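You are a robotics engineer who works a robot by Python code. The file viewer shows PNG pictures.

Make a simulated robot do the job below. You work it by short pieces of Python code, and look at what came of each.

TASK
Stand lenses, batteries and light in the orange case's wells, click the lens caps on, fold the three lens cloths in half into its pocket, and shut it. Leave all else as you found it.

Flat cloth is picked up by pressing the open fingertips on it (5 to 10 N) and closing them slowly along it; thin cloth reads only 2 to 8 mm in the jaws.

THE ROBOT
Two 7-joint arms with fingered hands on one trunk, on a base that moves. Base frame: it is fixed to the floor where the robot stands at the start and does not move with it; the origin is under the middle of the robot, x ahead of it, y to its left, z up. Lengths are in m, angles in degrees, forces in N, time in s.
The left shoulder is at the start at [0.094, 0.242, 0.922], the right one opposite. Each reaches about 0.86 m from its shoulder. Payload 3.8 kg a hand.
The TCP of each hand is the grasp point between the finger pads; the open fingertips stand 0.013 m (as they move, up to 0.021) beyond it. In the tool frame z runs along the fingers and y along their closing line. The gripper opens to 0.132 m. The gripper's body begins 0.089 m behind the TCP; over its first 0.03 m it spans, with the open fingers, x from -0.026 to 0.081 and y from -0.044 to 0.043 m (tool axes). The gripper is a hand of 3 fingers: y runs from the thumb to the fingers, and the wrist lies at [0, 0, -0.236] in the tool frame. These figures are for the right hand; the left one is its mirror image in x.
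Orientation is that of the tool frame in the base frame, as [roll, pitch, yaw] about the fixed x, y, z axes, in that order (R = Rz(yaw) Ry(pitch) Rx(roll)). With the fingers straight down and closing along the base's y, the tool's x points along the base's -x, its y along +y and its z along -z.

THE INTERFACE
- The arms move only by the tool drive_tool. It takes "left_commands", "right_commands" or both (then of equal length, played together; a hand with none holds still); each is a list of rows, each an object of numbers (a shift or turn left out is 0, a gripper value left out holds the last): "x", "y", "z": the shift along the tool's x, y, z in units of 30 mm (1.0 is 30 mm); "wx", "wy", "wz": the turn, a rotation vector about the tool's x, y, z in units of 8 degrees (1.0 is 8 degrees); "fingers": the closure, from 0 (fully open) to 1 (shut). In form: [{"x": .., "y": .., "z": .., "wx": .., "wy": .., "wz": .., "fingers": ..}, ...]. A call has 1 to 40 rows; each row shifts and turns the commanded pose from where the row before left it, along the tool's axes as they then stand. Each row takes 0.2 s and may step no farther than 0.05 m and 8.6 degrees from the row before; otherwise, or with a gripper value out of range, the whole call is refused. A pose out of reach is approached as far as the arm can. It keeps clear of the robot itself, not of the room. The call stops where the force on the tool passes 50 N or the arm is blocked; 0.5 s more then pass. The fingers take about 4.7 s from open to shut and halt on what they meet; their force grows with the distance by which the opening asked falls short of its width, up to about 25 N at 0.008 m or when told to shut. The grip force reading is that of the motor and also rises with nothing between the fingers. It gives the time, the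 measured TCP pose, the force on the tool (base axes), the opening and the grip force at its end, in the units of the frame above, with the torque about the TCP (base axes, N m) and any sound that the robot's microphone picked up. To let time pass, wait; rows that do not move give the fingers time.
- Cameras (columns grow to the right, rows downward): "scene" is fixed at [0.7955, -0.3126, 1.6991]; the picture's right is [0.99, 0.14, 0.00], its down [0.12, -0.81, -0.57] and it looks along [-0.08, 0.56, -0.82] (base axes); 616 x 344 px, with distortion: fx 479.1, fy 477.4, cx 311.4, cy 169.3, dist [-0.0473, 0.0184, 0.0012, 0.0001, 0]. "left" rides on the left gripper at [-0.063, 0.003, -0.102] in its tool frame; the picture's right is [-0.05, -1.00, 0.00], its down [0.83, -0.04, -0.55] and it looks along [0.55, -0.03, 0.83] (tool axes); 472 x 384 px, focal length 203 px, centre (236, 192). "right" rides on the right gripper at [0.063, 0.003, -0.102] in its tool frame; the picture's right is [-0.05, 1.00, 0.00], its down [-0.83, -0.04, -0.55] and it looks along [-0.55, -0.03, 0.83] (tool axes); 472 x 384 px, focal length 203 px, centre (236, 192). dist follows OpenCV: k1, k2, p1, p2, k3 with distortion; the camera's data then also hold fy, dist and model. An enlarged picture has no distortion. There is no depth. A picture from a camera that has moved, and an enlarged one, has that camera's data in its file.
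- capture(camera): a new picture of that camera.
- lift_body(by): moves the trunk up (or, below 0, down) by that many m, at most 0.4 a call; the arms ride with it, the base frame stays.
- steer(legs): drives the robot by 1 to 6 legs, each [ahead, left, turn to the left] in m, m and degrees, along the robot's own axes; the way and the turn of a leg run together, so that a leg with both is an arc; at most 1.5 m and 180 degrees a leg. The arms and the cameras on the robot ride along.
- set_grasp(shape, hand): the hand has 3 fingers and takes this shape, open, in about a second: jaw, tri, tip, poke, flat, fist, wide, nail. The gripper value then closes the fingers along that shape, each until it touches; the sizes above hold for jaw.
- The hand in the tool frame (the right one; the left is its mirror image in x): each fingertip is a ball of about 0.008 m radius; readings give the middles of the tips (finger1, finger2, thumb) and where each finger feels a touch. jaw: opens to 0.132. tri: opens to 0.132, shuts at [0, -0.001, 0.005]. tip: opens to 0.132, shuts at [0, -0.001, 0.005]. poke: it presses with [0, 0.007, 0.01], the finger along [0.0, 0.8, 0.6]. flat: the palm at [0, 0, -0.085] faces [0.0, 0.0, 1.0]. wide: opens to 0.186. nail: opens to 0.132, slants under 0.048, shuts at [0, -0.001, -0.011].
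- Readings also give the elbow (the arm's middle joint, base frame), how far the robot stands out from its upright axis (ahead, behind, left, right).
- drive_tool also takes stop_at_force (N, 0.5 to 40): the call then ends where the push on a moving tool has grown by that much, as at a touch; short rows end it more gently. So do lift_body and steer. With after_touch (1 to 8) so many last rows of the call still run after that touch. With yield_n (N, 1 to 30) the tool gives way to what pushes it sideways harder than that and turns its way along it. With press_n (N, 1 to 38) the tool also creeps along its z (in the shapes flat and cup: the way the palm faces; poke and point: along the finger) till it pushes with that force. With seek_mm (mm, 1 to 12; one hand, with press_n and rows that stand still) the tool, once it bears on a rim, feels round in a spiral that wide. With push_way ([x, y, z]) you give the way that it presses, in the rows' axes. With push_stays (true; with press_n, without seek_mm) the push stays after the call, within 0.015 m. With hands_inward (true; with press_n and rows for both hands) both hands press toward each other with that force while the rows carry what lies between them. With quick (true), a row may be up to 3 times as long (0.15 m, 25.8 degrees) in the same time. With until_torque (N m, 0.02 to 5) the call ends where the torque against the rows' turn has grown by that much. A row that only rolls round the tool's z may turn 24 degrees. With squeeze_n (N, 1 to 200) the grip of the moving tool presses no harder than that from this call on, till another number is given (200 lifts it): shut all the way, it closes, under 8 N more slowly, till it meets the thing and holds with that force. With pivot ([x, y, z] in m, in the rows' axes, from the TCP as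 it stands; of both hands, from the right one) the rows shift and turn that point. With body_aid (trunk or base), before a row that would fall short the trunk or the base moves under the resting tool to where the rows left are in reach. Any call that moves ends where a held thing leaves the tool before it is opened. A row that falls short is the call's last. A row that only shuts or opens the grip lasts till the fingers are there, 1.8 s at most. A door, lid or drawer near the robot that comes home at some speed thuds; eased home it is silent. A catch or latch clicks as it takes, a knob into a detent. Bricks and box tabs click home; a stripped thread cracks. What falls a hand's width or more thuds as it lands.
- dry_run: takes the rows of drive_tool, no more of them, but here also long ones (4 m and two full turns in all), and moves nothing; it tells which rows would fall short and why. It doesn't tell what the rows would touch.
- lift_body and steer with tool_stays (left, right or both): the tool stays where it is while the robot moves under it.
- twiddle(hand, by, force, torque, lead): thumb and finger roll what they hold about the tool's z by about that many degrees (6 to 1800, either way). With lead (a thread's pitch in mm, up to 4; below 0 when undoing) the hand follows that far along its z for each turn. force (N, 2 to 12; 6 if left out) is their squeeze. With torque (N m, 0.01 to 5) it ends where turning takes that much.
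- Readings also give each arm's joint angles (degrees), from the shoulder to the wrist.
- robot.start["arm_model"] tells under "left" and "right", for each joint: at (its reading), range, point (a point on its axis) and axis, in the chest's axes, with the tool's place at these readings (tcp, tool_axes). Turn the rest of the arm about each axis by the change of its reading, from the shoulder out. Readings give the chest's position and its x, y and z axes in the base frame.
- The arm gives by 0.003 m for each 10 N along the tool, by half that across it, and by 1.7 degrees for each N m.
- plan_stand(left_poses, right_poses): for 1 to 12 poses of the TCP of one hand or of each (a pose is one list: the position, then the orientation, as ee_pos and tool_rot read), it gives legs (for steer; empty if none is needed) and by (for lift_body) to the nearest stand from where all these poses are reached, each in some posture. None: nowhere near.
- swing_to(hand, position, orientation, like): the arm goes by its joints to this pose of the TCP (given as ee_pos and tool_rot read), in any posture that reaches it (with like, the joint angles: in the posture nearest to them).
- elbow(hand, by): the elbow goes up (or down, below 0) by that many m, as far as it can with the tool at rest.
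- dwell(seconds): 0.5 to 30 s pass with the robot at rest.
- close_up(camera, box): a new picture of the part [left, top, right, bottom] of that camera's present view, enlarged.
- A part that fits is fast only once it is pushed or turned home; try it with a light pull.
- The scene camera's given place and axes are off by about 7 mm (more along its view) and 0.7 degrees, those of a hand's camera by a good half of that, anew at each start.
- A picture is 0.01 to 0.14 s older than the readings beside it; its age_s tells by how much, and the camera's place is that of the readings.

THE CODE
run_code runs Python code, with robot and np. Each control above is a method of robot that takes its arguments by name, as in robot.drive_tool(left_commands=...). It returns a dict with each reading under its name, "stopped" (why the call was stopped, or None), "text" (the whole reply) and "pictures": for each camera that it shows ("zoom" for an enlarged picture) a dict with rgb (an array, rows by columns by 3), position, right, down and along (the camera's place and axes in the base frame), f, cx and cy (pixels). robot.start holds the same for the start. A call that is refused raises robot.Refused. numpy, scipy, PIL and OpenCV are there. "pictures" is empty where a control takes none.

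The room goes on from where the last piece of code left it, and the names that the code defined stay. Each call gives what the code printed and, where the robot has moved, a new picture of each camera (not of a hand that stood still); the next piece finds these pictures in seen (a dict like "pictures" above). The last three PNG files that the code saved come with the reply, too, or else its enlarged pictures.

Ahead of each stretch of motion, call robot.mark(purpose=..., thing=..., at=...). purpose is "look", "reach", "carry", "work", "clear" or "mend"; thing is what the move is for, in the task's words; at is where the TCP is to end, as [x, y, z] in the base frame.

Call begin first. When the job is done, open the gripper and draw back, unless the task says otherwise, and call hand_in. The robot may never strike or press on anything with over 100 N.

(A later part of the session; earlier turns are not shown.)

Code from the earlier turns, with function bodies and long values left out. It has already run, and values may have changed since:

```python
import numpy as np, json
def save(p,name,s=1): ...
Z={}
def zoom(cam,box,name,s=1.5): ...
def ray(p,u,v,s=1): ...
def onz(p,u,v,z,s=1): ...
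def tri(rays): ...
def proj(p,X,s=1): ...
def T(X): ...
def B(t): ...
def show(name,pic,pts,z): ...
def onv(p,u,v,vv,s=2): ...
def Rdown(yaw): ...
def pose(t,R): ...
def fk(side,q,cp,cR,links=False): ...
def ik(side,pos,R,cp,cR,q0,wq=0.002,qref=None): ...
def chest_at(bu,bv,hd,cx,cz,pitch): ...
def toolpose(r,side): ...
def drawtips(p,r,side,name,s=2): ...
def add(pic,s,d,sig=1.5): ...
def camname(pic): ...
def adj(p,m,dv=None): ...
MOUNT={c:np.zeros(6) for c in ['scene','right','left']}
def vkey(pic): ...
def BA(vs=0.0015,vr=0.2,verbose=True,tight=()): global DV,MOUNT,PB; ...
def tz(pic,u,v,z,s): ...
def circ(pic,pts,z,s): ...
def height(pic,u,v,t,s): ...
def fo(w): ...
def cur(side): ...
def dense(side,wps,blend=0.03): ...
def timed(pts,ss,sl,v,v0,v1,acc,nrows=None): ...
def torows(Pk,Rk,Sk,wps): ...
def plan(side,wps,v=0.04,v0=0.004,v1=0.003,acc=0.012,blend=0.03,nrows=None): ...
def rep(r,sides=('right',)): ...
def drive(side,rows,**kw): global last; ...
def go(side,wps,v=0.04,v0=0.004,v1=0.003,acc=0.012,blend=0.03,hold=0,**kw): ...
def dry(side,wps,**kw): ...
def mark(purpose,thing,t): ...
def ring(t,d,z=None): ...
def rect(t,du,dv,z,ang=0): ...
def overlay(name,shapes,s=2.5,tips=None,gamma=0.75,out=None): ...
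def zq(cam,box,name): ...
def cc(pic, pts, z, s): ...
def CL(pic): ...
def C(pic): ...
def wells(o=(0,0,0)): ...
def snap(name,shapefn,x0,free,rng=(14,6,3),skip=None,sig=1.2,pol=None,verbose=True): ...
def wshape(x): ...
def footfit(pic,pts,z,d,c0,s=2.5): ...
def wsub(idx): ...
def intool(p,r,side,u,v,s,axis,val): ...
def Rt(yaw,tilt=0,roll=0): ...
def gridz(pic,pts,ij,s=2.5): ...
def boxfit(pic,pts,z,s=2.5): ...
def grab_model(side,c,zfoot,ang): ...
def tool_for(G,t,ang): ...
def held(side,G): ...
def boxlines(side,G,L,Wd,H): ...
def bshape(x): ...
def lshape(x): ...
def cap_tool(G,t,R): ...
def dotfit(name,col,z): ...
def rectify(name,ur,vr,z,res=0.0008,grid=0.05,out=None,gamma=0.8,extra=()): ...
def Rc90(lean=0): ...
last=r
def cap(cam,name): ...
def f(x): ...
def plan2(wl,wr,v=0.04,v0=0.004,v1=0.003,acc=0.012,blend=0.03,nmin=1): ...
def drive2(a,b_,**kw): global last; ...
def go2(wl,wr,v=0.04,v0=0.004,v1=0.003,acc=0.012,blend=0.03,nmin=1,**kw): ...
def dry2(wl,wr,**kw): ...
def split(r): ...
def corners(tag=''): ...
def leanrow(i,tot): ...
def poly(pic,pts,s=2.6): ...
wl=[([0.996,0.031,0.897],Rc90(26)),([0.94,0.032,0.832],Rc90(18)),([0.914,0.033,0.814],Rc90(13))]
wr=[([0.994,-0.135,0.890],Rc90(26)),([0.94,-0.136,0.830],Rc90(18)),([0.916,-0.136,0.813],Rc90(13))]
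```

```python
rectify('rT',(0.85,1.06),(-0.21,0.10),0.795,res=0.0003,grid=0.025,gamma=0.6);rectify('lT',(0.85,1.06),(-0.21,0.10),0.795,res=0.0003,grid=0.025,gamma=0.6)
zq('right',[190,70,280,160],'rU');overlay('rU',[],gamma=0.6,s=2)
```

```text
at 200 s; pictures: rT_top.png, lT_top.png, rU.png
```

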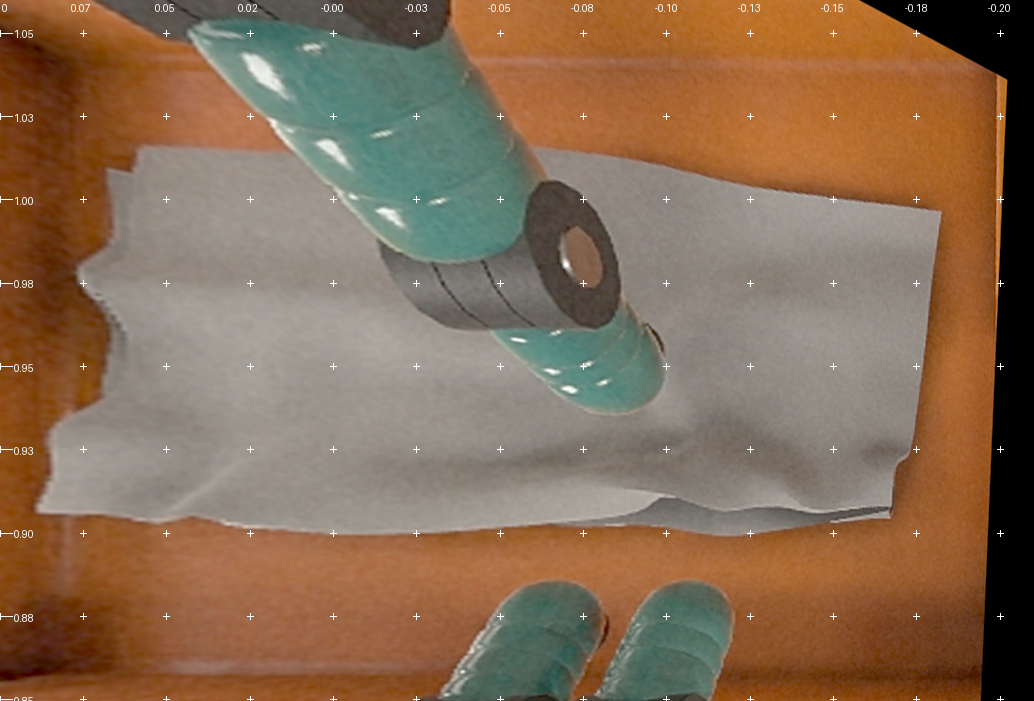

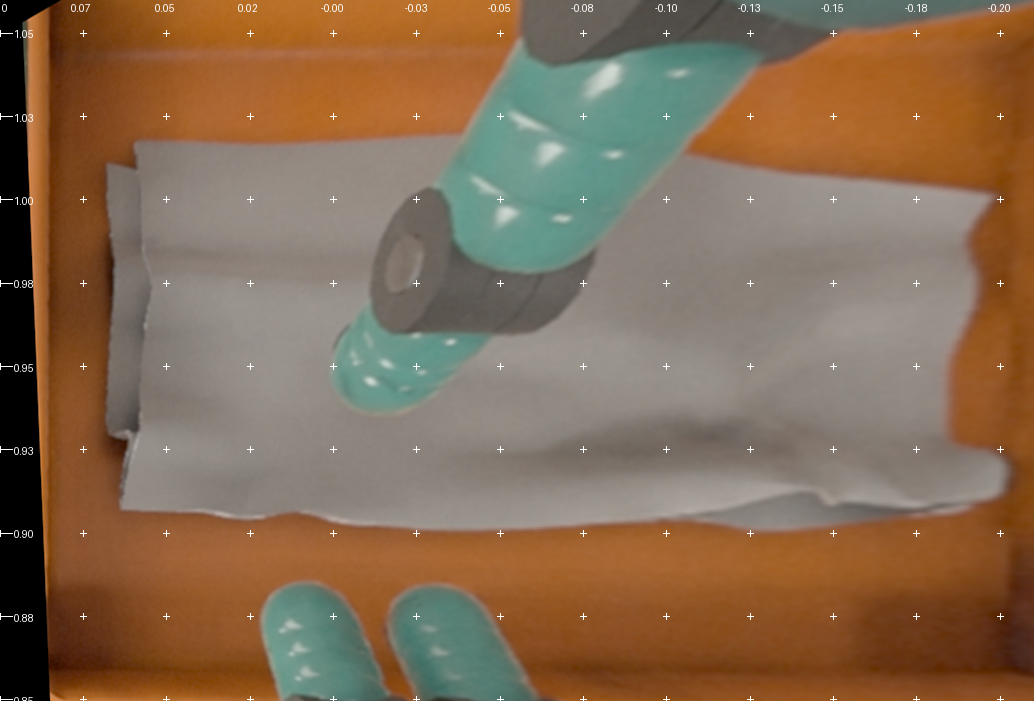

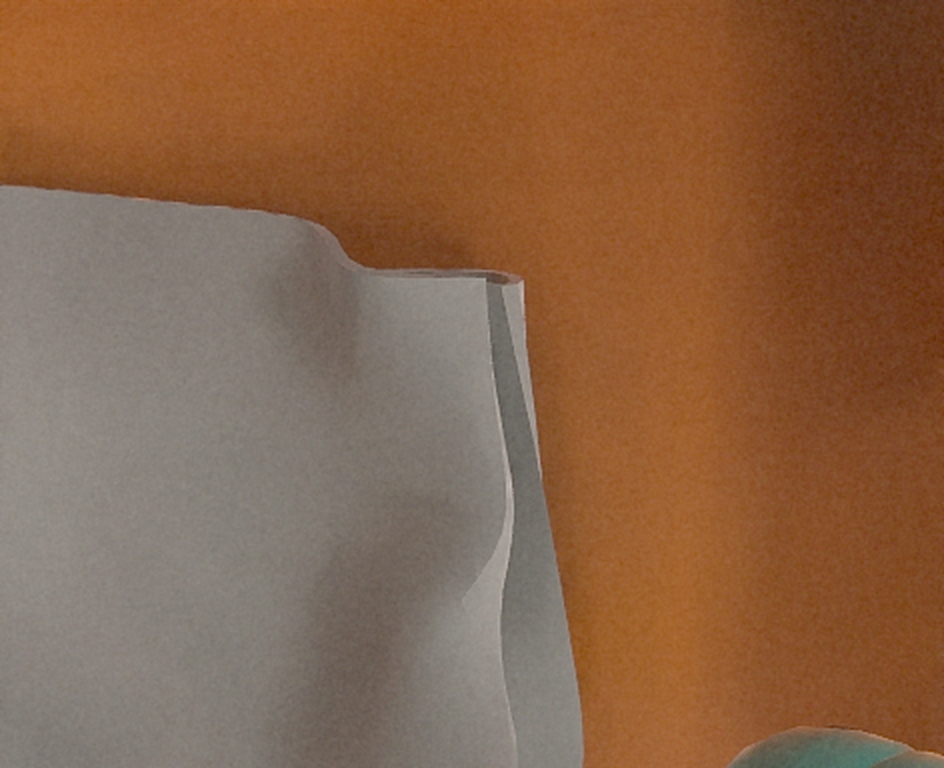

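```python
bx,by,bh=last['robot x, y, heading'];b0=T([bx,by,0]);cp=np.array(last['chest position']);cR=np.array(last['chest axes']).T;print(b0,bh)
def chk(bu,bv,items):
    c=cp+B([bu-b0[0],bv-b0[1],0]);print('base',bu,bv)
    for side,t,lean in items:
        q0=[100,40,-85,80,85,-78,-100] if side=='right' else [95,55,-85,90,-95,75,65]
        q,e,ea,el=ik(side,B(t),Rc90(lean),c,cR,np.array(q0,float));print('  ',side,t,lean,np.round(q),round(e,4),round(ea,1),T(el))
teal=[('right',[0.984,0.166,0.795],-2),('left',[0.989,0.342,0.795],-2),('right',[0.97,0.166,0.96],5),('left',[0.97,0.342,0.96],5)]
for bu,bv in ((0.385,0.25),(0.40,0.25)): chk(bu,bv,teal)
rest=[('right',[0.712,0.166,0.795],-2),('left',[0.717,0.342,0.795],-2),('left',[0.72,0.342,0.98],3),('right',[1.0,-0.138,0.95],28),('left',[1.0,0.033,0.95],28),('left',[1.0,0.033,0.89],26),('left',[0.915,0.033,0.82],13),('right',[0.915,-0.138,0.82],13)]
for bu,bv in ((0.385,0.06),(0.395,0.04)): chk(bu,bv,rest)
print('toes',T(onz(adj(robot.start['pictures']['scene'],MOUNT['scene']),138,305,0.03)))
```

```text
[ 0.3531 -0.1114  0.    ] 21.9
base 0.385 0.25
   right [0.984, 0.166, 0.795] -2 [  96.   29.  -80.   52.   90.  -79. -137.] 0.0 0.0 [ 0.7606 -0.0115  1.0967]
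   left [0.989, 0.342, 0.795] -2 [100.  29. -90.  50. -81.  75.  41.] 0.0 0.0 [0.7629 0.5086 1.1135]
   right [0.97, 0.166, 0.96] 5 [ 112.   43.  -84.   74.   98.  -83. -125.] 0.0 0.0 [ 0.7527 -0.0588  1.2097]
   left [0.97, 0.342, 0.96] 5 [116.  44. -91.  75. -77.  79.  54.] 0.0 0.0 [0.7483 0.561  1.2284]
base 0.4 0.25
   right [0.984, 0.166, 0.795] -2 [  96.   32.  -82.   59.   90.  -78. -133.] 0.0 0.0 [ 0.7746 -0.027   1.1006]
   left [0.989, 0.342, 0.795] -2 [100.  32. -90.  58. -82.  74.  45.] 0.0 0.0 [0.7769 0.5245 1.1185]
   right [0.97, 0.166, 0.96] 5 [ 113.   45.  -84.   79.   98.  -83. -122.] 0.0 0.0 [ 0.7645 -0.0684  1.2137]
   left [0.97, 0.342, 0.96] 5 [116.  46. -91.  80. -78.  79.  57.] 0.0 0.0 [0.76   0.5707 1.2316]
base 0.385 0.06
   right [0.712, 0.166, 0.795] -2 [105.  16. -91.  97.  86. -73. -77.] 0.0 0.0 [ 0.7597 -0.1165  1.1212]
   left [0.717, 0.342, 0.795] -2 [  72.   84.  -76.  131. -104.   70.   66.] 0.0 0.0 [0.5912 0.5854 1.142 ]
   left [0.72, 0.342, 0.98] 3 [ 93.  98. -63. 138. -77.  84.  63.] 0.0 0.0 [0.5458 0.5931 1.2302]
   right [1.0, -0.138, 0.95] 28 [ 103.   65.  -81.   99.   72.  -68. -117.] 0.0 0.0 [ 0.6996 -0.3665  1.1954]
   left [1.0, 0.033, 0.95] 28 [ 117.   31.  -91.   78. -103.   70.   78.] 0.0 0.0 [0.7603 0.2972 1.2146]
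   left [1.0, 0.033, 0.89] 26 [ 112.   28.  -93.   75. -106.   66.   78.] 0.0 0.0 [0.7649 0.2906 1.1788]
   left [0.915, 0.033, 0.82] 13 [ 106.   28.  -93.   82. -100.   68.   81.] 0.0 0.0 [0.7659 0.2989 1.1481]
   right [0.915, -0.138, 0.82] 13 [  91.   63.  -84.  103.   74.  -67. -115.] 0.0 0.0 [ 0.6989 -0.3724  1.1393]
base 0.395 0.04
   right [0.712, 0.166, 0.795] -2 [105.  13. -91.  94.  86. -73. -76.] 0.0 0.0 [ 0.7651 -0.1161  1.1199]
   left [0.717, 0.342, 0.795] -2 [  65.   88.  -70.  132. -104.   70.   63.] 0.0 0.0 [0.5778 0.5767 1.1438]
   left [0.72, 0.342, 0.98] 3 [ 71. 101. -40. 138. -76.  86.  59.] 0.0 0.0 [0.531  0.5834 1.2186]
   right [1.0, -0.138, 0.95] 28 [ 104.   63.  -82.  101.   72.  -69. -114.] 0.0 0.0 [ 0.7152 -0.3782  1.1979]
   left [1.0, 0.033, 0.95] 28 [ 117.   35.  -91.   84. -104.   70.   80.] 0.0 0.0 [0.7687 0.3004 1.2179]
   left [1.0, 0.033, 0.89] 26 [ 111.   32.  -93.   81. -107.   67.   80.] 0.0 0.0 [0.7741 0.2941 1.1822]
   left [0.915, 0.033, 0.82] 13 [ 106.   32.  -93.   88. -102.   68.   83.] 0.0 0.0 [0.7749 0.3011 1.1505]
   right [0.915, -0.138, 0.82] 13 [  92.   61.  -85.  105.   73.  -68. -111.] 0.0 0.0 [ 0.7157 -0.3832  1.1395]
toes [0.152  0.1035 0.03  ]
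at 200 s; pictures: none, as the robot has not moved
```

```python
mark('reach','teal lens cloth',[0.984,0.166,0.797])
r=robot.steer(legs=[[0.030,0.358,0.0]]);last=r;rep(r,('left','right'))
bx,by,bh=r['robot x, y, heading'];print(T([bx,by,0]),bh)
cap('right','rR');cap('left','lR')
rectify('rR',(0.80,1.15),(0.08,0.43),0.786,res=0.0005);rectify('lR',(0.80,1.15),(0.08,0.43),0.786,res=0.0005)
```

```text
left t 206.6 T [0.9262 0.2994 0.8749] yaw 89.9 z [ 0.059  0.002 -0.998] F [ 0.1 -0.1 -0.1] w 0.029 g 0.1 q [99.5, 50.9, -80.5, 86.6, -90.7, 79.3, 57.3]
right t 206.6 T [0.9275 0.1379 0.875 ] yaw 90.1 z [ 0.049  0.005 -0.999] F [ 0.2 -0.1  0. ] w 0.0278 g 0.0 q [101.0, 33.2, -76.2, 74.6, 86.3, -83.9, -117.1]
  stopped: stopped in leg 1: the robot was blocked (the scanner: something stands in the base's way); the commanded pose is now the measured one {'stops so far': 1, 'stopped in leg 1': "the robot was blocked (the scanner: something stands in the base's way); the commanded pose is now the measured one"}
[0.3706 0.1611 0.    ] 21.8
at 207 s; pictures: scene, right, left, rR_top.png, lR_top.png
```

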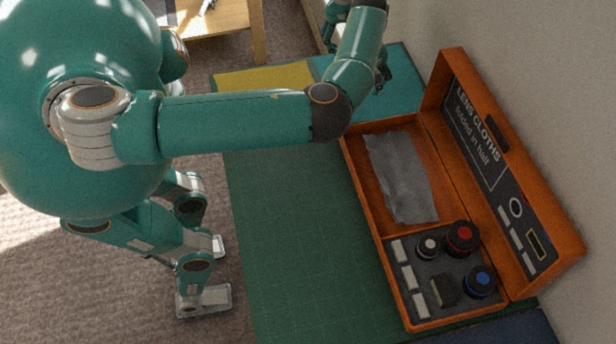

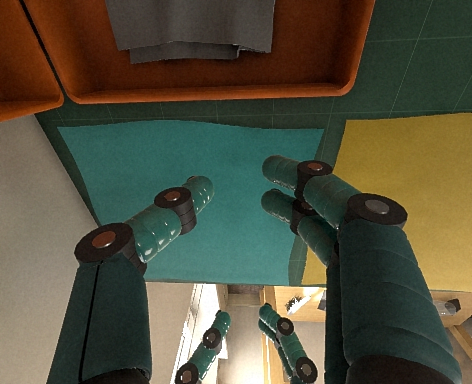

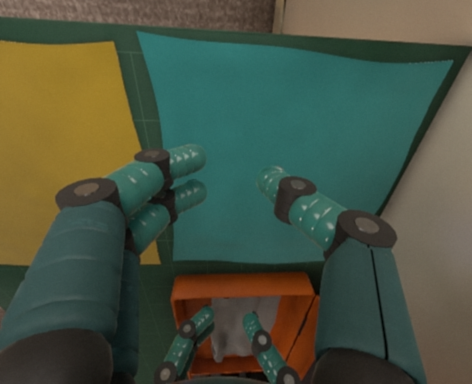

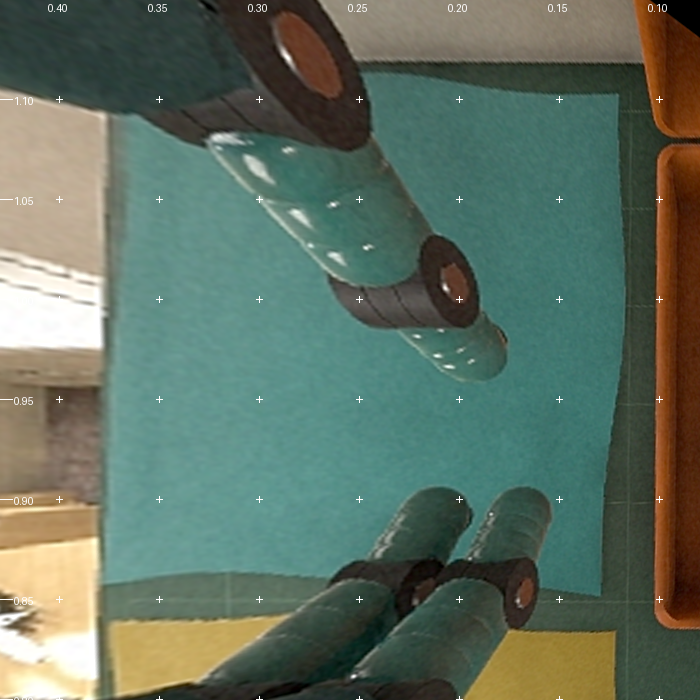

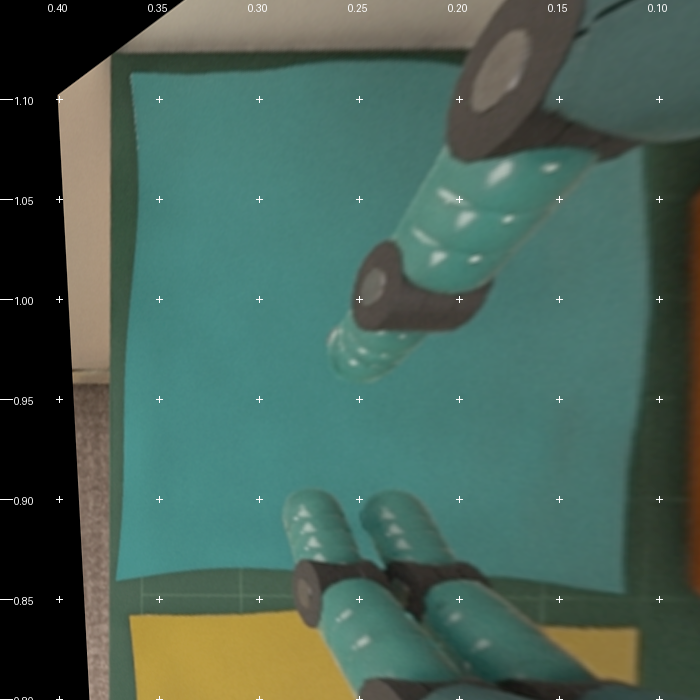

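```python
print(last['text'][-900:])
print('left leg foot',tz('r2',705,66,0.0,2),'right leg foot',tz('r2',405,198,0.0,2))
pl_=adj(robot.start['pictures']['left'],MOUNT['left']);print(T(onz(pl_,139,33,0.0)))
bx,by,bh=last['robot x, y, heading'];b0=T([bx,by,0]);cp=np.array(last['chest position']);cR=np.array(last['chest axes']).T
teal=[('right',[0.981,0.160,0.795],-2),('left',[0.988,0.327,0.795],-2),('right',[0.97,0.160,0.90],2),('left',[0.97,0.327,0.90],2)]
chk(b0[0],b0[1],teal)
chk(b0[0],b0[1],[('right',[0.712,0.160,0.795],-2),('left',[0.717,0.327,0.795],-2),('right',[1.0,-0.138,0.95],28),('left',[1.0,0.033,0.95],28),('left',[0.997,0.033,0.89],26),('left',[0.915,0.033,0.82],13),('right',[0.915,-0.138,0.82],13)])
zq('scene',[120,140,300,330],'se');save(Z['se'],'se.png',2)
```

```text
9, -80.5, 86.6, -90.7, 79.3, 57.3]
left_elbow: [0.4781, 0.7611, 1.156]
right_ee_pos: [0.81, 0.4725, 0.875]
right_tool_rot: [-177.2, 0.3, -68.1]
right_contact_force: [0.2, 0.0, 0.0]
right_wrist_torque: [0.01, 0.05, 0.01]
right_gripper_width: 0.0278
right_grasp_force: 0.0
right_shape: jaw
right_fingertips: [[0.0118, 0.0222, 0.0049], [-0.0122, 0.0221, 0.0049], [-0.0001, -0.0229, 0.0037]]
right_joint angles: [101.0, 33.2, -76.2, 74.6, 86.3, -83.9, -117.1]
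right_elbow: [0.742, 0.1739, 1.1349]
trunk travel left (down, up): [-0.437, 0.044]
robot x, y, heading: [0.2843, 0.2872, 21.8]
stands out: [0.62, 0.28, 0.44, 0.34]
chest position: [0.2997, 0.2923, 1.1414]
chest axes: [[0.8833, 0.3555, -0.3057], [-0.3734, 0.9277, 0.0], [0.2836, 0.1141, 0.9521]]
stops so far: 1
stopped in leg 1: the robot was blocked (the scanner: something stands in the base's way); the commanded pose is now the measured one
left leg foot [0.6114 0.3402 0.    ] right leg foot [ 0.5974 -0.366   0.    ]
[0.642  0.4438 0.    ]
base 0.37062536295227116 0.1610812538332666
   right [0.981, 0.16, 0.795] -2 [  99.   10.  -75.   28.   87.  -81. -143.] 0.0 0.0 [0.7394 0.0053 1.0871]
   left [0.988, 0.327, 0.795] -2 [ 97.  38. -89.  53. -81.  74.  35.] 0.0 0.0 [0.7457 0.4666 1.116 ]
   right [0.97, 0.16, 0.9] 2 [ 109.   25.  -82.   54.   95.  -83. -128.] 0.0 0.0 [ 0.7557 -0.0553  1.1613]
   left [0.97, 0.327, 0.9] 2 [108.  49. -91.  73. -79.  77.  45.] 0.0 0.0 [0.732  0.5106 1.1907]
base 0.37062536295227116 0.1610812538332666
   right [0.712, 0.16, 0.795] -2 [101.  34. -93. 113.  81. -72. -78.] 0.0 0.0 [ 0.7521 -0.1216  1.1269]
   left [0.717, 0.327, 0.795] -2 [  90.   64.  -89.  128. -104.   72.   86.] 0.0 0.0 [0.6791 0.6044 1.1332]
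   right [1.0, -0.138, 0.95] 28 [  97.   75.  -78.   96.   77.  -63. -132.] 0.0 0.0 [ 0.6488 -0.3132  1.1907]
   left [1.0, 0.033, 0.95] 28 [119.  11. -91.  52. -99.  70.  71.] 0.0 0.0 [0.7341 0.2862 1.1958]
   left [0.997, 0.033, 0.89] 26 [ 114.    8.  -92.   49. -101.   67.   71.] 0.0 0.0 [0.7343 0.2798 1.1596]
   left [0.915, 0.033, 0.82] 13 [109.   9. -92.  58. -95.  69.  75.] 0.0 0.0 [0.7381 0.2926 1.1326]
   right [0.915, -0.138, 0.82] 13 [  85.   73.  -80.  100.   78.  -63. -130.] 0.0 0.0 [ 0.6443 -0.3209  1.1432]
at 207 s; pictures: se.png
```

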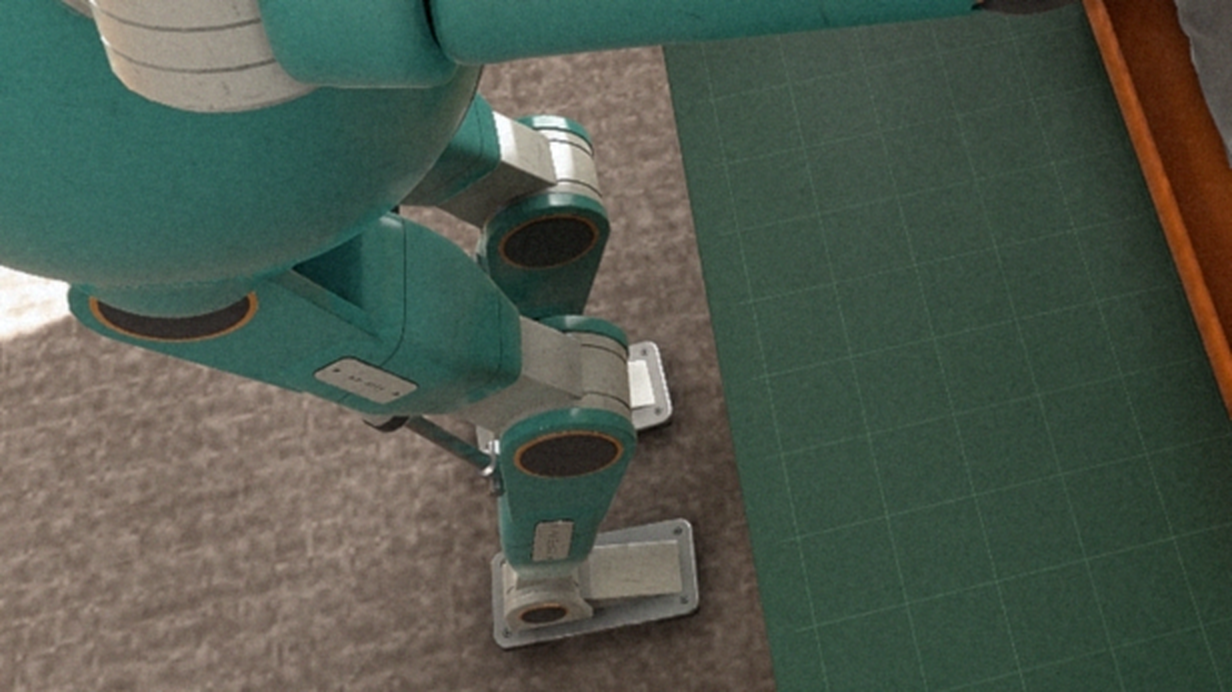

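```python
W2=0.055
RL=Rc90(-1.0);RR=Rc90(-1.1)
wl=[([0.988,0.326,0.835],RL,fo(W2)),([0.988,0.326,0.803],RL)]
wr=[([0.9785,0.155,0.835],RR,fo(W2)),([0.9785,0.155,0.803],RR)]
if dry2(wl,wr,v=0.02,blend=0.02):
    mark('reach','teal lens cloth',[0.9785,0.155,0.798])
    r=go2(wl,wr,v=0.02,blend=0.02,acc=0.006)
    cap('right','rR');cap('left','lR')
```

```text
7 every row is in reach
left 
left t 208.6 T [0.9881 0.3263 0.8033] yaw 89.9 z [-0.012 -0.003 -1.   ] F [ 0.1 -0.2  0. ] w 0.0547 g 0.0 q [94.5, 39.0, -81.1, 56.2, -88.3, 77.3, 36.7]
right t 208.6 T [0.9785 0.1551 0.803 ] yaw 90.1 z [-0.016 -0.002 -1.   ] F [ 0.1 -0.1  0.2] w 0.0547 g 0.1 q [98.5, 15.1, -76.4, 37.1, 86.4, -81.0, -137.7]
  stopped: None {"left joints allow a turn about the tool's z of": [200.0, -130.0], "right joints allow a turn about the tool's z of": [310.0, -30.0], 'stops so far': 1}
at 209 s; pictures: scene, right, left
```

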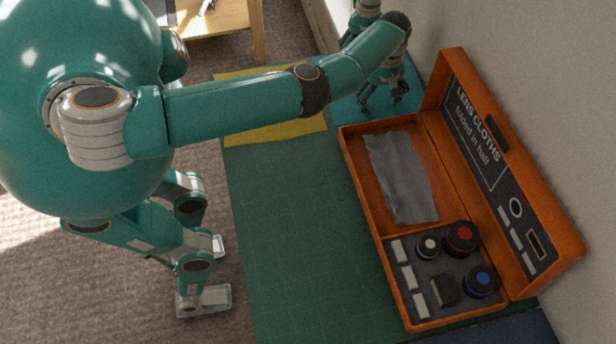

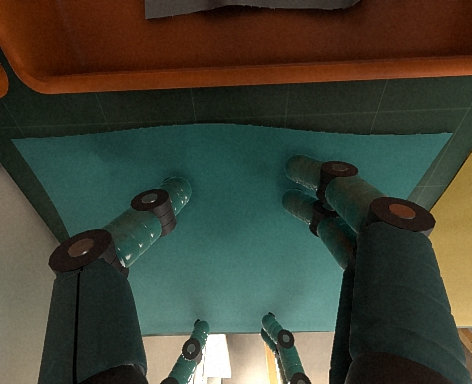

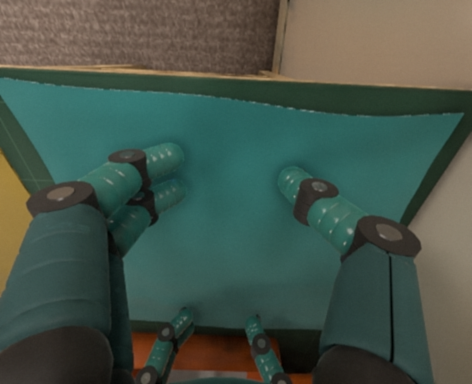

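```python
print(np.array([tz('rR',u,v,0.787,1) for u,v in [(11,139),(453,133)]]),tz('lR',462,114,0.787,1))
tq0={s:np.array(last[s+'_wrist_torque']) for s in ('left','right')}
mark('work','teal lens cloth',[0.9785,0.155,0.798])
r=drive2([{'x':0.0}]*6,[{'x':0.0}]*6,press_n=8)
split(r)
```

```text
[[1.1048 0.1219 0.787 ]
 [0.8523 0.131  0.787 ]] [1.112  0.3653 0.787 ]
left t 210.3 T [0.9888 0.326  0.7984] yaw 90.0 z [-0.007 -0.002 -1.   ] F [-0.2  0.6  8.7] w 0.055 g 0.0 q [94.1, 38.5, -81.2, 55.4, -88.7, 76.6, 36.5]
right t 210.3 T [0.9785 0.1551 0.7991] yaw 90.0 z [-0.012 -0.002 -1.   ] F [-0.2 -0.7  8.7] w 0.0554 g 0.1 q [98.2, 14.4, -76.3, 35.9, 86.0, -80.6, -138.3]
  stopped: None {'left_mean force': [0.13, 0.28, 6.26], 'right_mean force': [0.08, -0.47, 6.75], "left joints allow a turn about the tool's z of": [200.0, -130.0], "right joints allow a turn about the tool's z of": [310.0, -30.0], 'stops so far': 1}
left tq [-0.0186 -0.3695  0.    ] thumb-fingers N 10.4 [[-0.0119, 0.0354, 0.0054], [0.012, 0.0353, 0.0047], [-0.0003, -0.0366, 0.0045]]
right tq [-0.0074 -0.0186 -0.01  ] thumb-fingers N 0.5 [[0.0125, 0.0351, 0.0053], [-0.0121, 0.0346, 0.0047], [0.0, -0.0363, 0.0036]]
at 210 s; pictures: scene, right, left
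```

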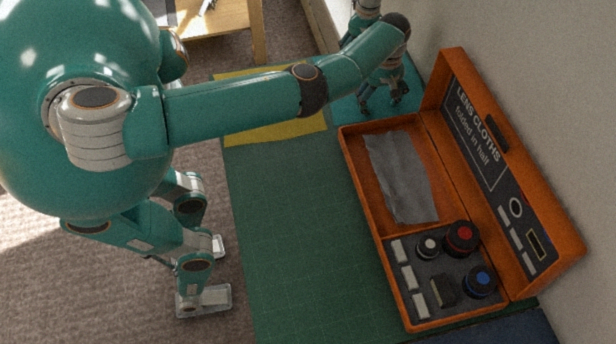

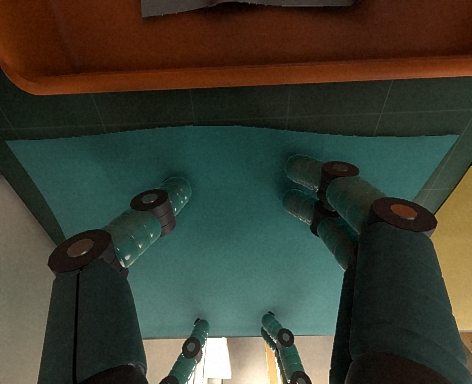

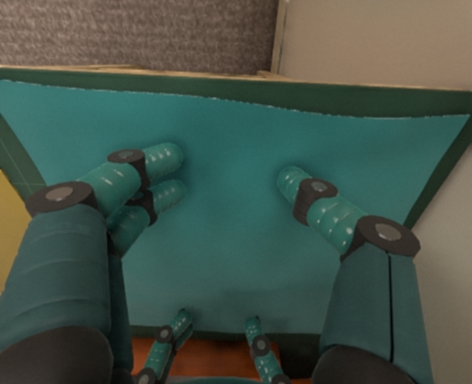

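```python
r=drive2([{'wx':0.55/8}]*2+[{'x':0.0}]*2,[{'x':0.0}]*4,press_n=8)
split(r)
```

```text
left t 211.5 T [0.9881 0.3263 0.7983] yaw 90.0 z [ 0.002 -0.002 -1.   ] F [-0.2  0.5  9.4] w 0.0545 g 0.0 q [94.0, 39.1, -81.3, 56.8, -89.2, 76.1, 37.3]
right t 211.5 T [0.979  0.1551 0.7995] yaw 90.0 z [-0.014  0.002 -1.   ] F [-0.5 -0.8  6.6] w 0.0547 g 0.1 q [98.2, 14.4, -76.1, 35.6, 86.2, -80.5, -138.6]
  stopped: None {'left_mean force': [-0.09, 0.09, 8.81], 'right_mean force': [-0.21, -0.7, 6.96], "left joints allow a turn about the tool's z of": [210.0, -130.0], "right joints allow a turn about the tool's z of": [310.0, -30.0], 'stops so far': 1}
left tq [-0.0334  0.078  -0.04  ] thumb-fingers N -2.2 [[-0.0119, 0.0354, 0.0054], [0.0126, 0.0352, 0.0048], [-0.0001, -0.0372, 0.005]]
right tq [-0.0037 -0.0631 -0.01  ] thumb-fingers N 1.8 [[0.0112, 0.0357, 0.0049], [-0.0124, 0.0363, 0.0049], [0.0, -0.0359, 0.0045]]
at 212 s; pictures: scene
```

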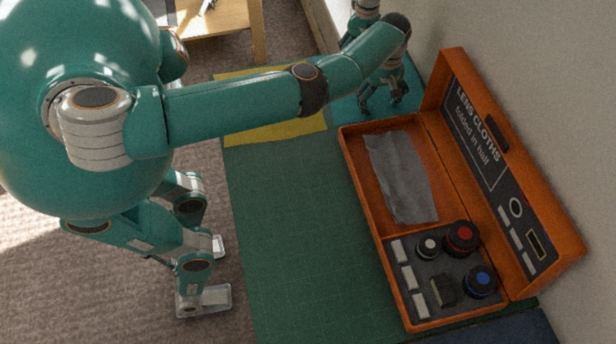

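```python
fs=list(np.linspace(fo(W2),1,12)[1:])+[1]
a=[{'fingers':float(f),'wx':(-0.15/8 if i<9 else 0.0)} for i,f in enumerate(fs)]
b_=[{'fingers':float(f),'wx':(-0.11/8 if i<9 else 0.0)} for i,f in enumerate(fs)]
r=drive2(a,b_,press_n=8,squeeze_n=20)
split(r)
zq('right',[150,110,310,260],'rT');overlay('rT',[],gamma=0.55,s=2)
zq('left',[150,95,310,245],'lT');overlay('lT',[],gamma=0.55,s=2)
```

```text
left t 214.7 T [0.986  0.326  0.7959] yaw 90.0 z [-0.019  0.    -1.   ] F [-3.4  0.7  8.7] w 0.0082 g 20.1 q [93.9, 38.1, -81.3, 54.7, -88.4, 77.1, 36.1]
right t 214.7 T [0.9766 0.1555 0.7966] yaw 90.1 z [-0.035 -0.    -0.999] F [-4.4 -0.5 10.1] w 0.0101 g 20.0 q [98.2, 12.8, -75.8, 32.2, 86.6, -81.3, -140.6]
  stopped: None {'left_mean force': [-3.51, -0.47, 8.97], 'right_mean force': [-2.15, -1.46, 8.52], "left joints allow a turn about the tool's z of": [200.0, -130.0], "right joints allow a turn about the tool's z of": [310.0, -30.0], 'stops so far': 1}
left tq [-0.0539  0.1077 -0.06  ] thumb-fingers N -8.9 [[-0.012, 0.0071, 0.0026], [0.0123, 0.0091, 0.0029], [-0.0001, -0.0041, 0.0004]]
right tq [0.0446 0.0037 0.02  ] thumb-fingers N -0.3 [[0.0125, 0.007, 0.0033], [-0.0119, 0.0094, 0.003], [0.0, -0.006, 0.0001]]
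at 215 s; pictures: scene, right, left, rT.png, lT.png
```

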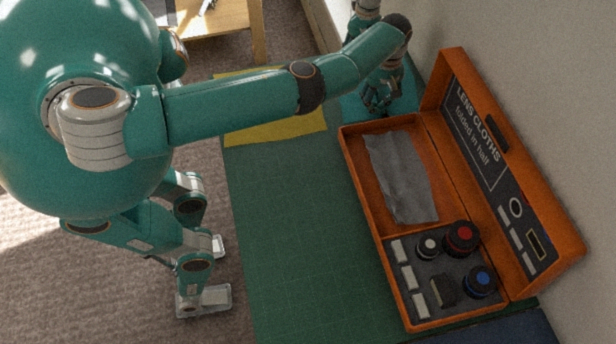

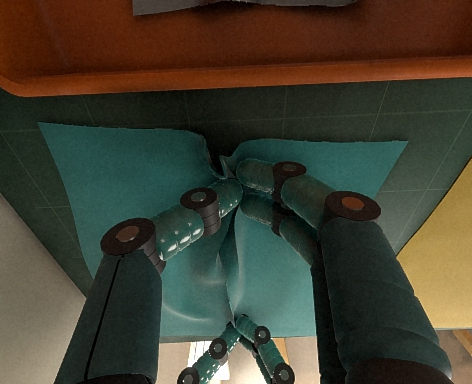

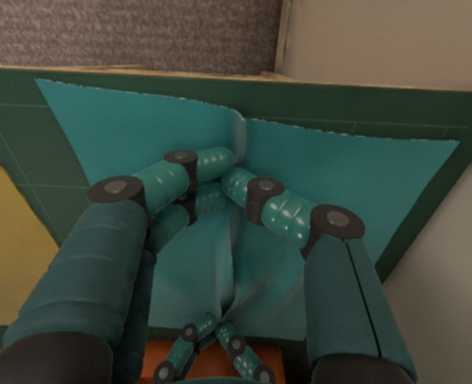

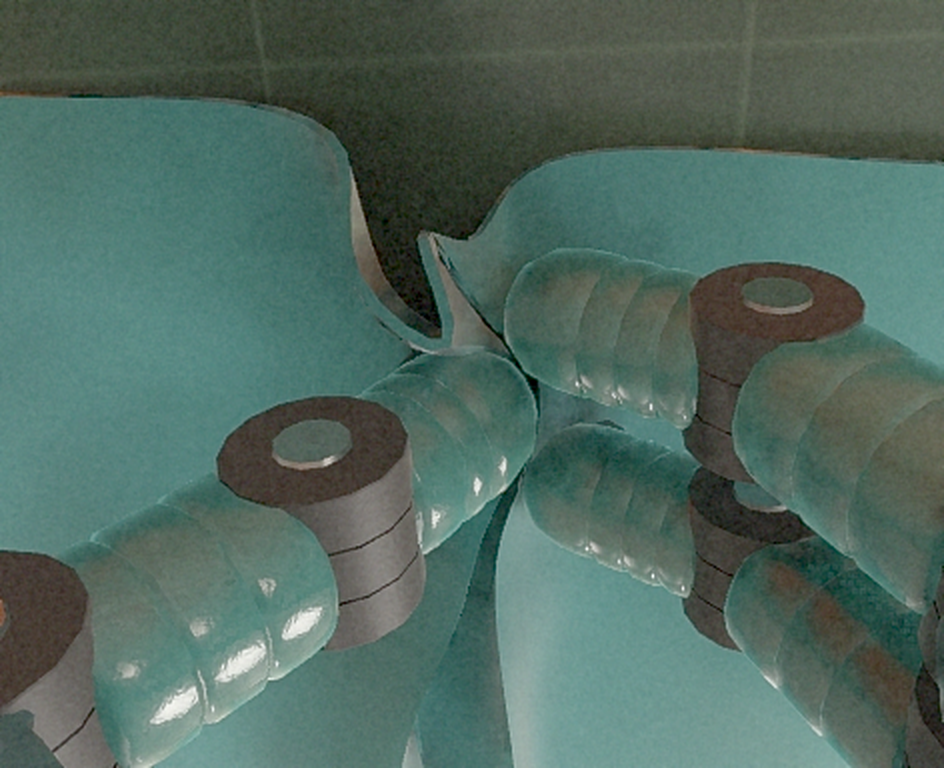

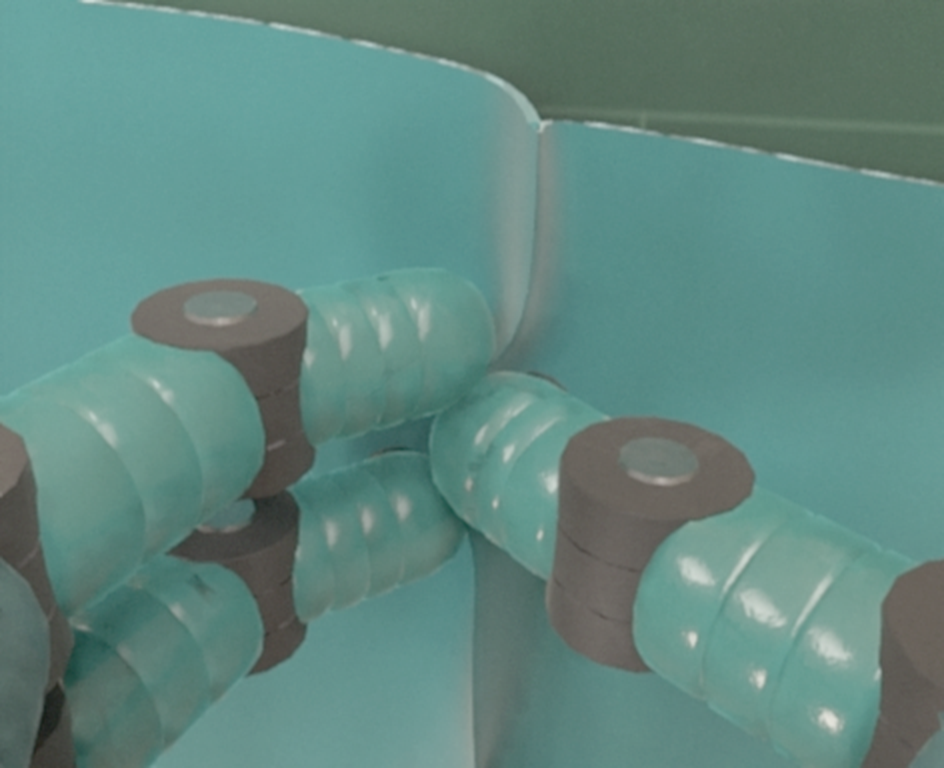

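```python
cap('right','rR');cap('left','lR')
print(np.array([tz('rR',u,v,0.787,1) for u,v in [(38,122),(408,141)]]),np.array([tz('lR',u,v,0.787,1) for u,v in [(35,79),(460,141)]]))
mark('carry','teal lens cloth',[1.0,-0.138,0.95])
pl,Rl_=cur('left');pr,Rr_=cur('right')
r=go2([([pl[0]-0.003,pl[1]-0.003,0.86],Rl_)],[([pr[0]-0.003,pr[1]+0.003,0.86],Rr_)],v=0.008,v0=0.002,v1=0.004,acc=0.001)
zq('scene',[310,30,450,150],'sd');save(Z['sd'],'sd.png',2)
```

```text
[[1.0748 0.1121 0.787 ]
 [0.8786 0.1329 0.787 ]] [[0.8907 0.373  0.787 ]
 [1.1093 0.3531 0.787 ]]
left t 217.4 T [0.9848 0.3235 0.8552] yaw 90.0 z [-0.017  0.002 -1.   ] F [ 0.4  0.1 -0.4] w 0.0058 g 20.2 q [98.5, 42.0, -79.8, 60.5, -86.7, 82.2, 39.0]
right t 217.4 T [0.9756 0.1573 0.8557] yaw 90.0 z [-0.033 -0.002 -0.999] F [ 0.3 -0.  -0.4] w 0.006 g 19.5 q [102.0, 17.7, -73.2, 41.1, 86.9, -87.0, -135.7]
  stopped: None {"left joints allow a turn about the tool's z of": [210.0, -130.0], "right joints allow a turn about the tool's z of": [310.0, -30.0], 'stops so far': 1}
at 218 s; pictures: scene, right, left, sd.png
```

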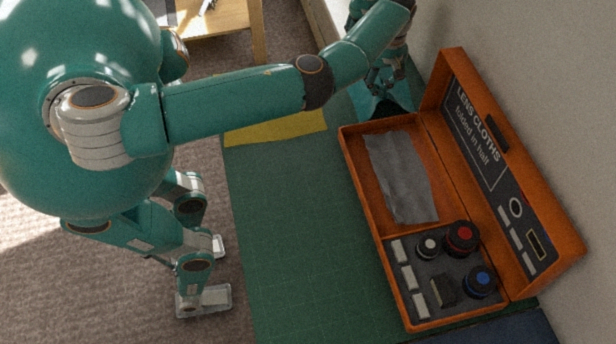

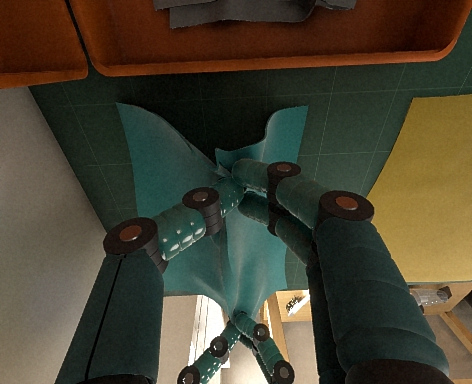

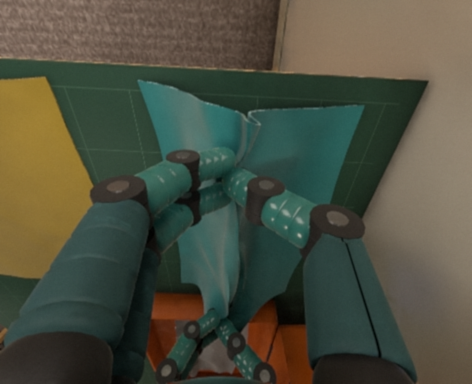

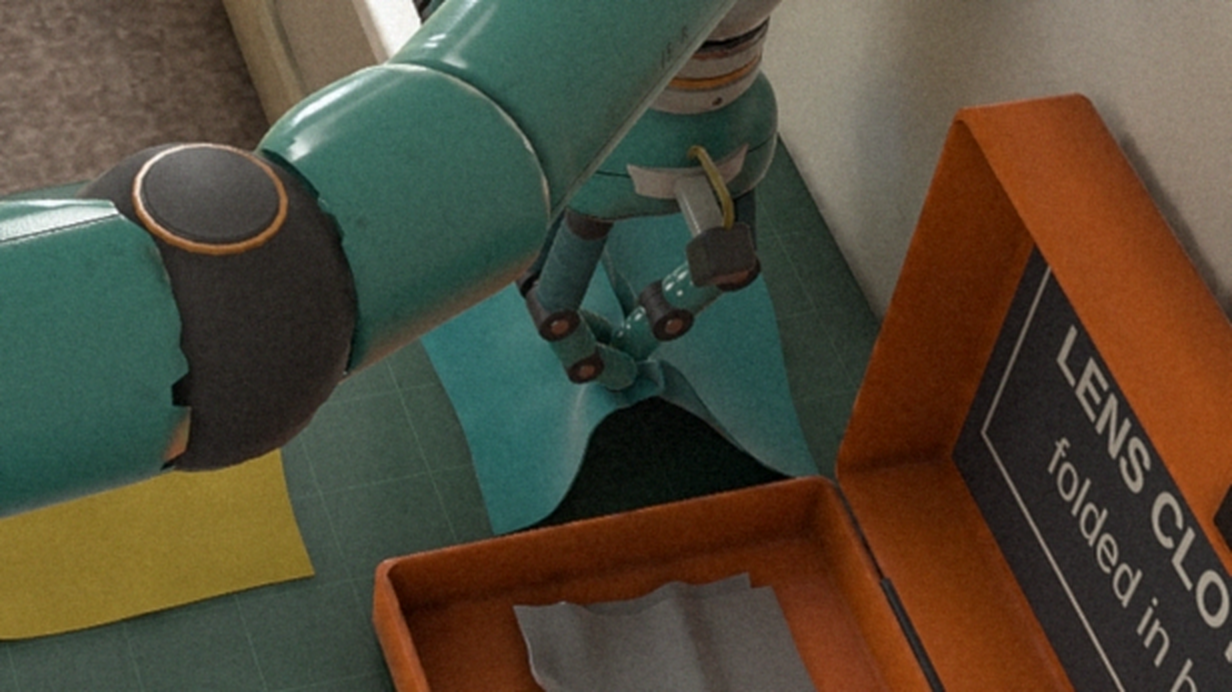

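```python
wl=[([0.965,0.322,0.98],Rc90(8)),([0.965,0.029,0.98],Rc90(18)),([0.992,0.029,0.952],Rc90(21))]
wr=[([0.958,0.158,0.98],Rc90(8)),([0.965,-0.135,0.98],Rc90(18)),([0.992,-0.135,0.952],Rc90(21))]
if dry2(wl,wr,v=0.025,blend=0.04,acc=0.004):
    r=go2(wl,wr,v=0.025,blend=0.04,acc=0.004)
    zq('scene',[320,70,500,260],'sd');save(Z['sd'],'sd.png',2)
```

```text
22 every row is in reach
left 
left t 222.8 T [0.9646 0.0752 0.9794] yaw 90.2 z [ 0.277 -0.001 -0.961] F [-0.2  0.1 -0.5] w 0.0058 g 20.0 q [116.5, 19.0, -78.0, 59.3, -95.4, 83.7, 65.8]
right t 222.8 T [ 0.9633 -0.0886  0.9789] yaw 90.3 z [ 0.279  0.003 -0.96 ] F [-0.3  0.1  0. ] w 0.0005 g 20.2 q [97.9, 68.5, -68.1, 93.4, 84.5, -82.0, -132.3]
  stopped: stopped in row 17 (right hand): the held thing left the tool; the commanded pose is now the measured one {"left joints allow a turn about the tool's z of": [230.0, -110.0], "right joints allow a turn about the tool's z of": [300.0, -40.0], 'stops so far': 1, 'stopped in row 17 (right hand)': 'the held thing left the tool; the commanded pose is now the measured one'}
at 223 s; pictures: scene, right, left, sd.png
```

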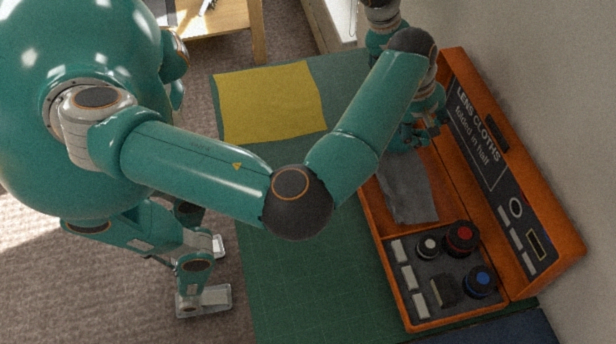

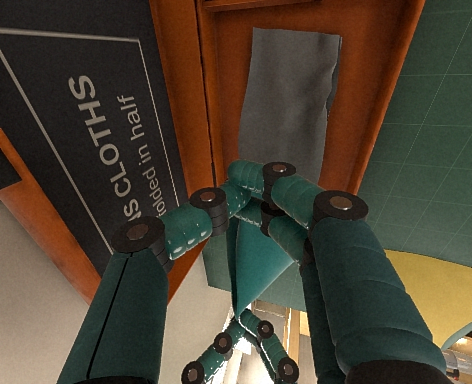

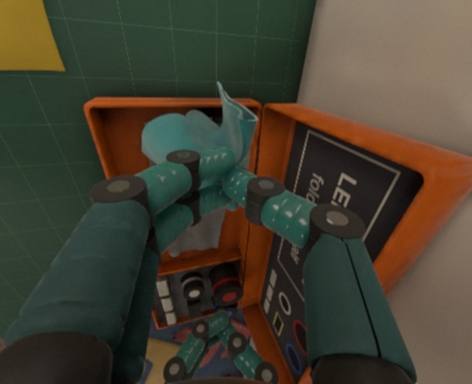

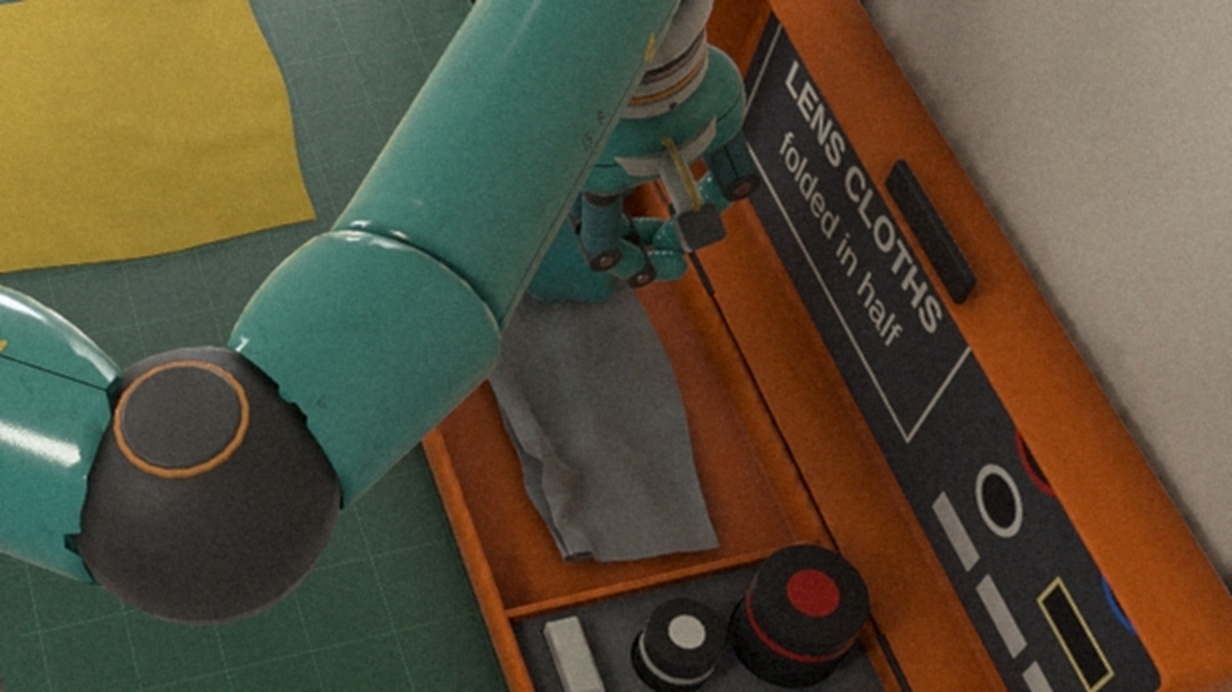

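```python
zq('left',[110,60,300,250],'lT');overlay('lT',[],gamma=0.6,s=2.4)
zq('right',[190,170,330,340],'rT');overlay('rT',[],gamma=0.6,s=2.4)
zq('scene',[360,90,450,190],'sd');overlay('sd',[],gamma=0.6,s=2)
```

```text
at 225 s; pictures: lT.png, rT.png, sd.png
```

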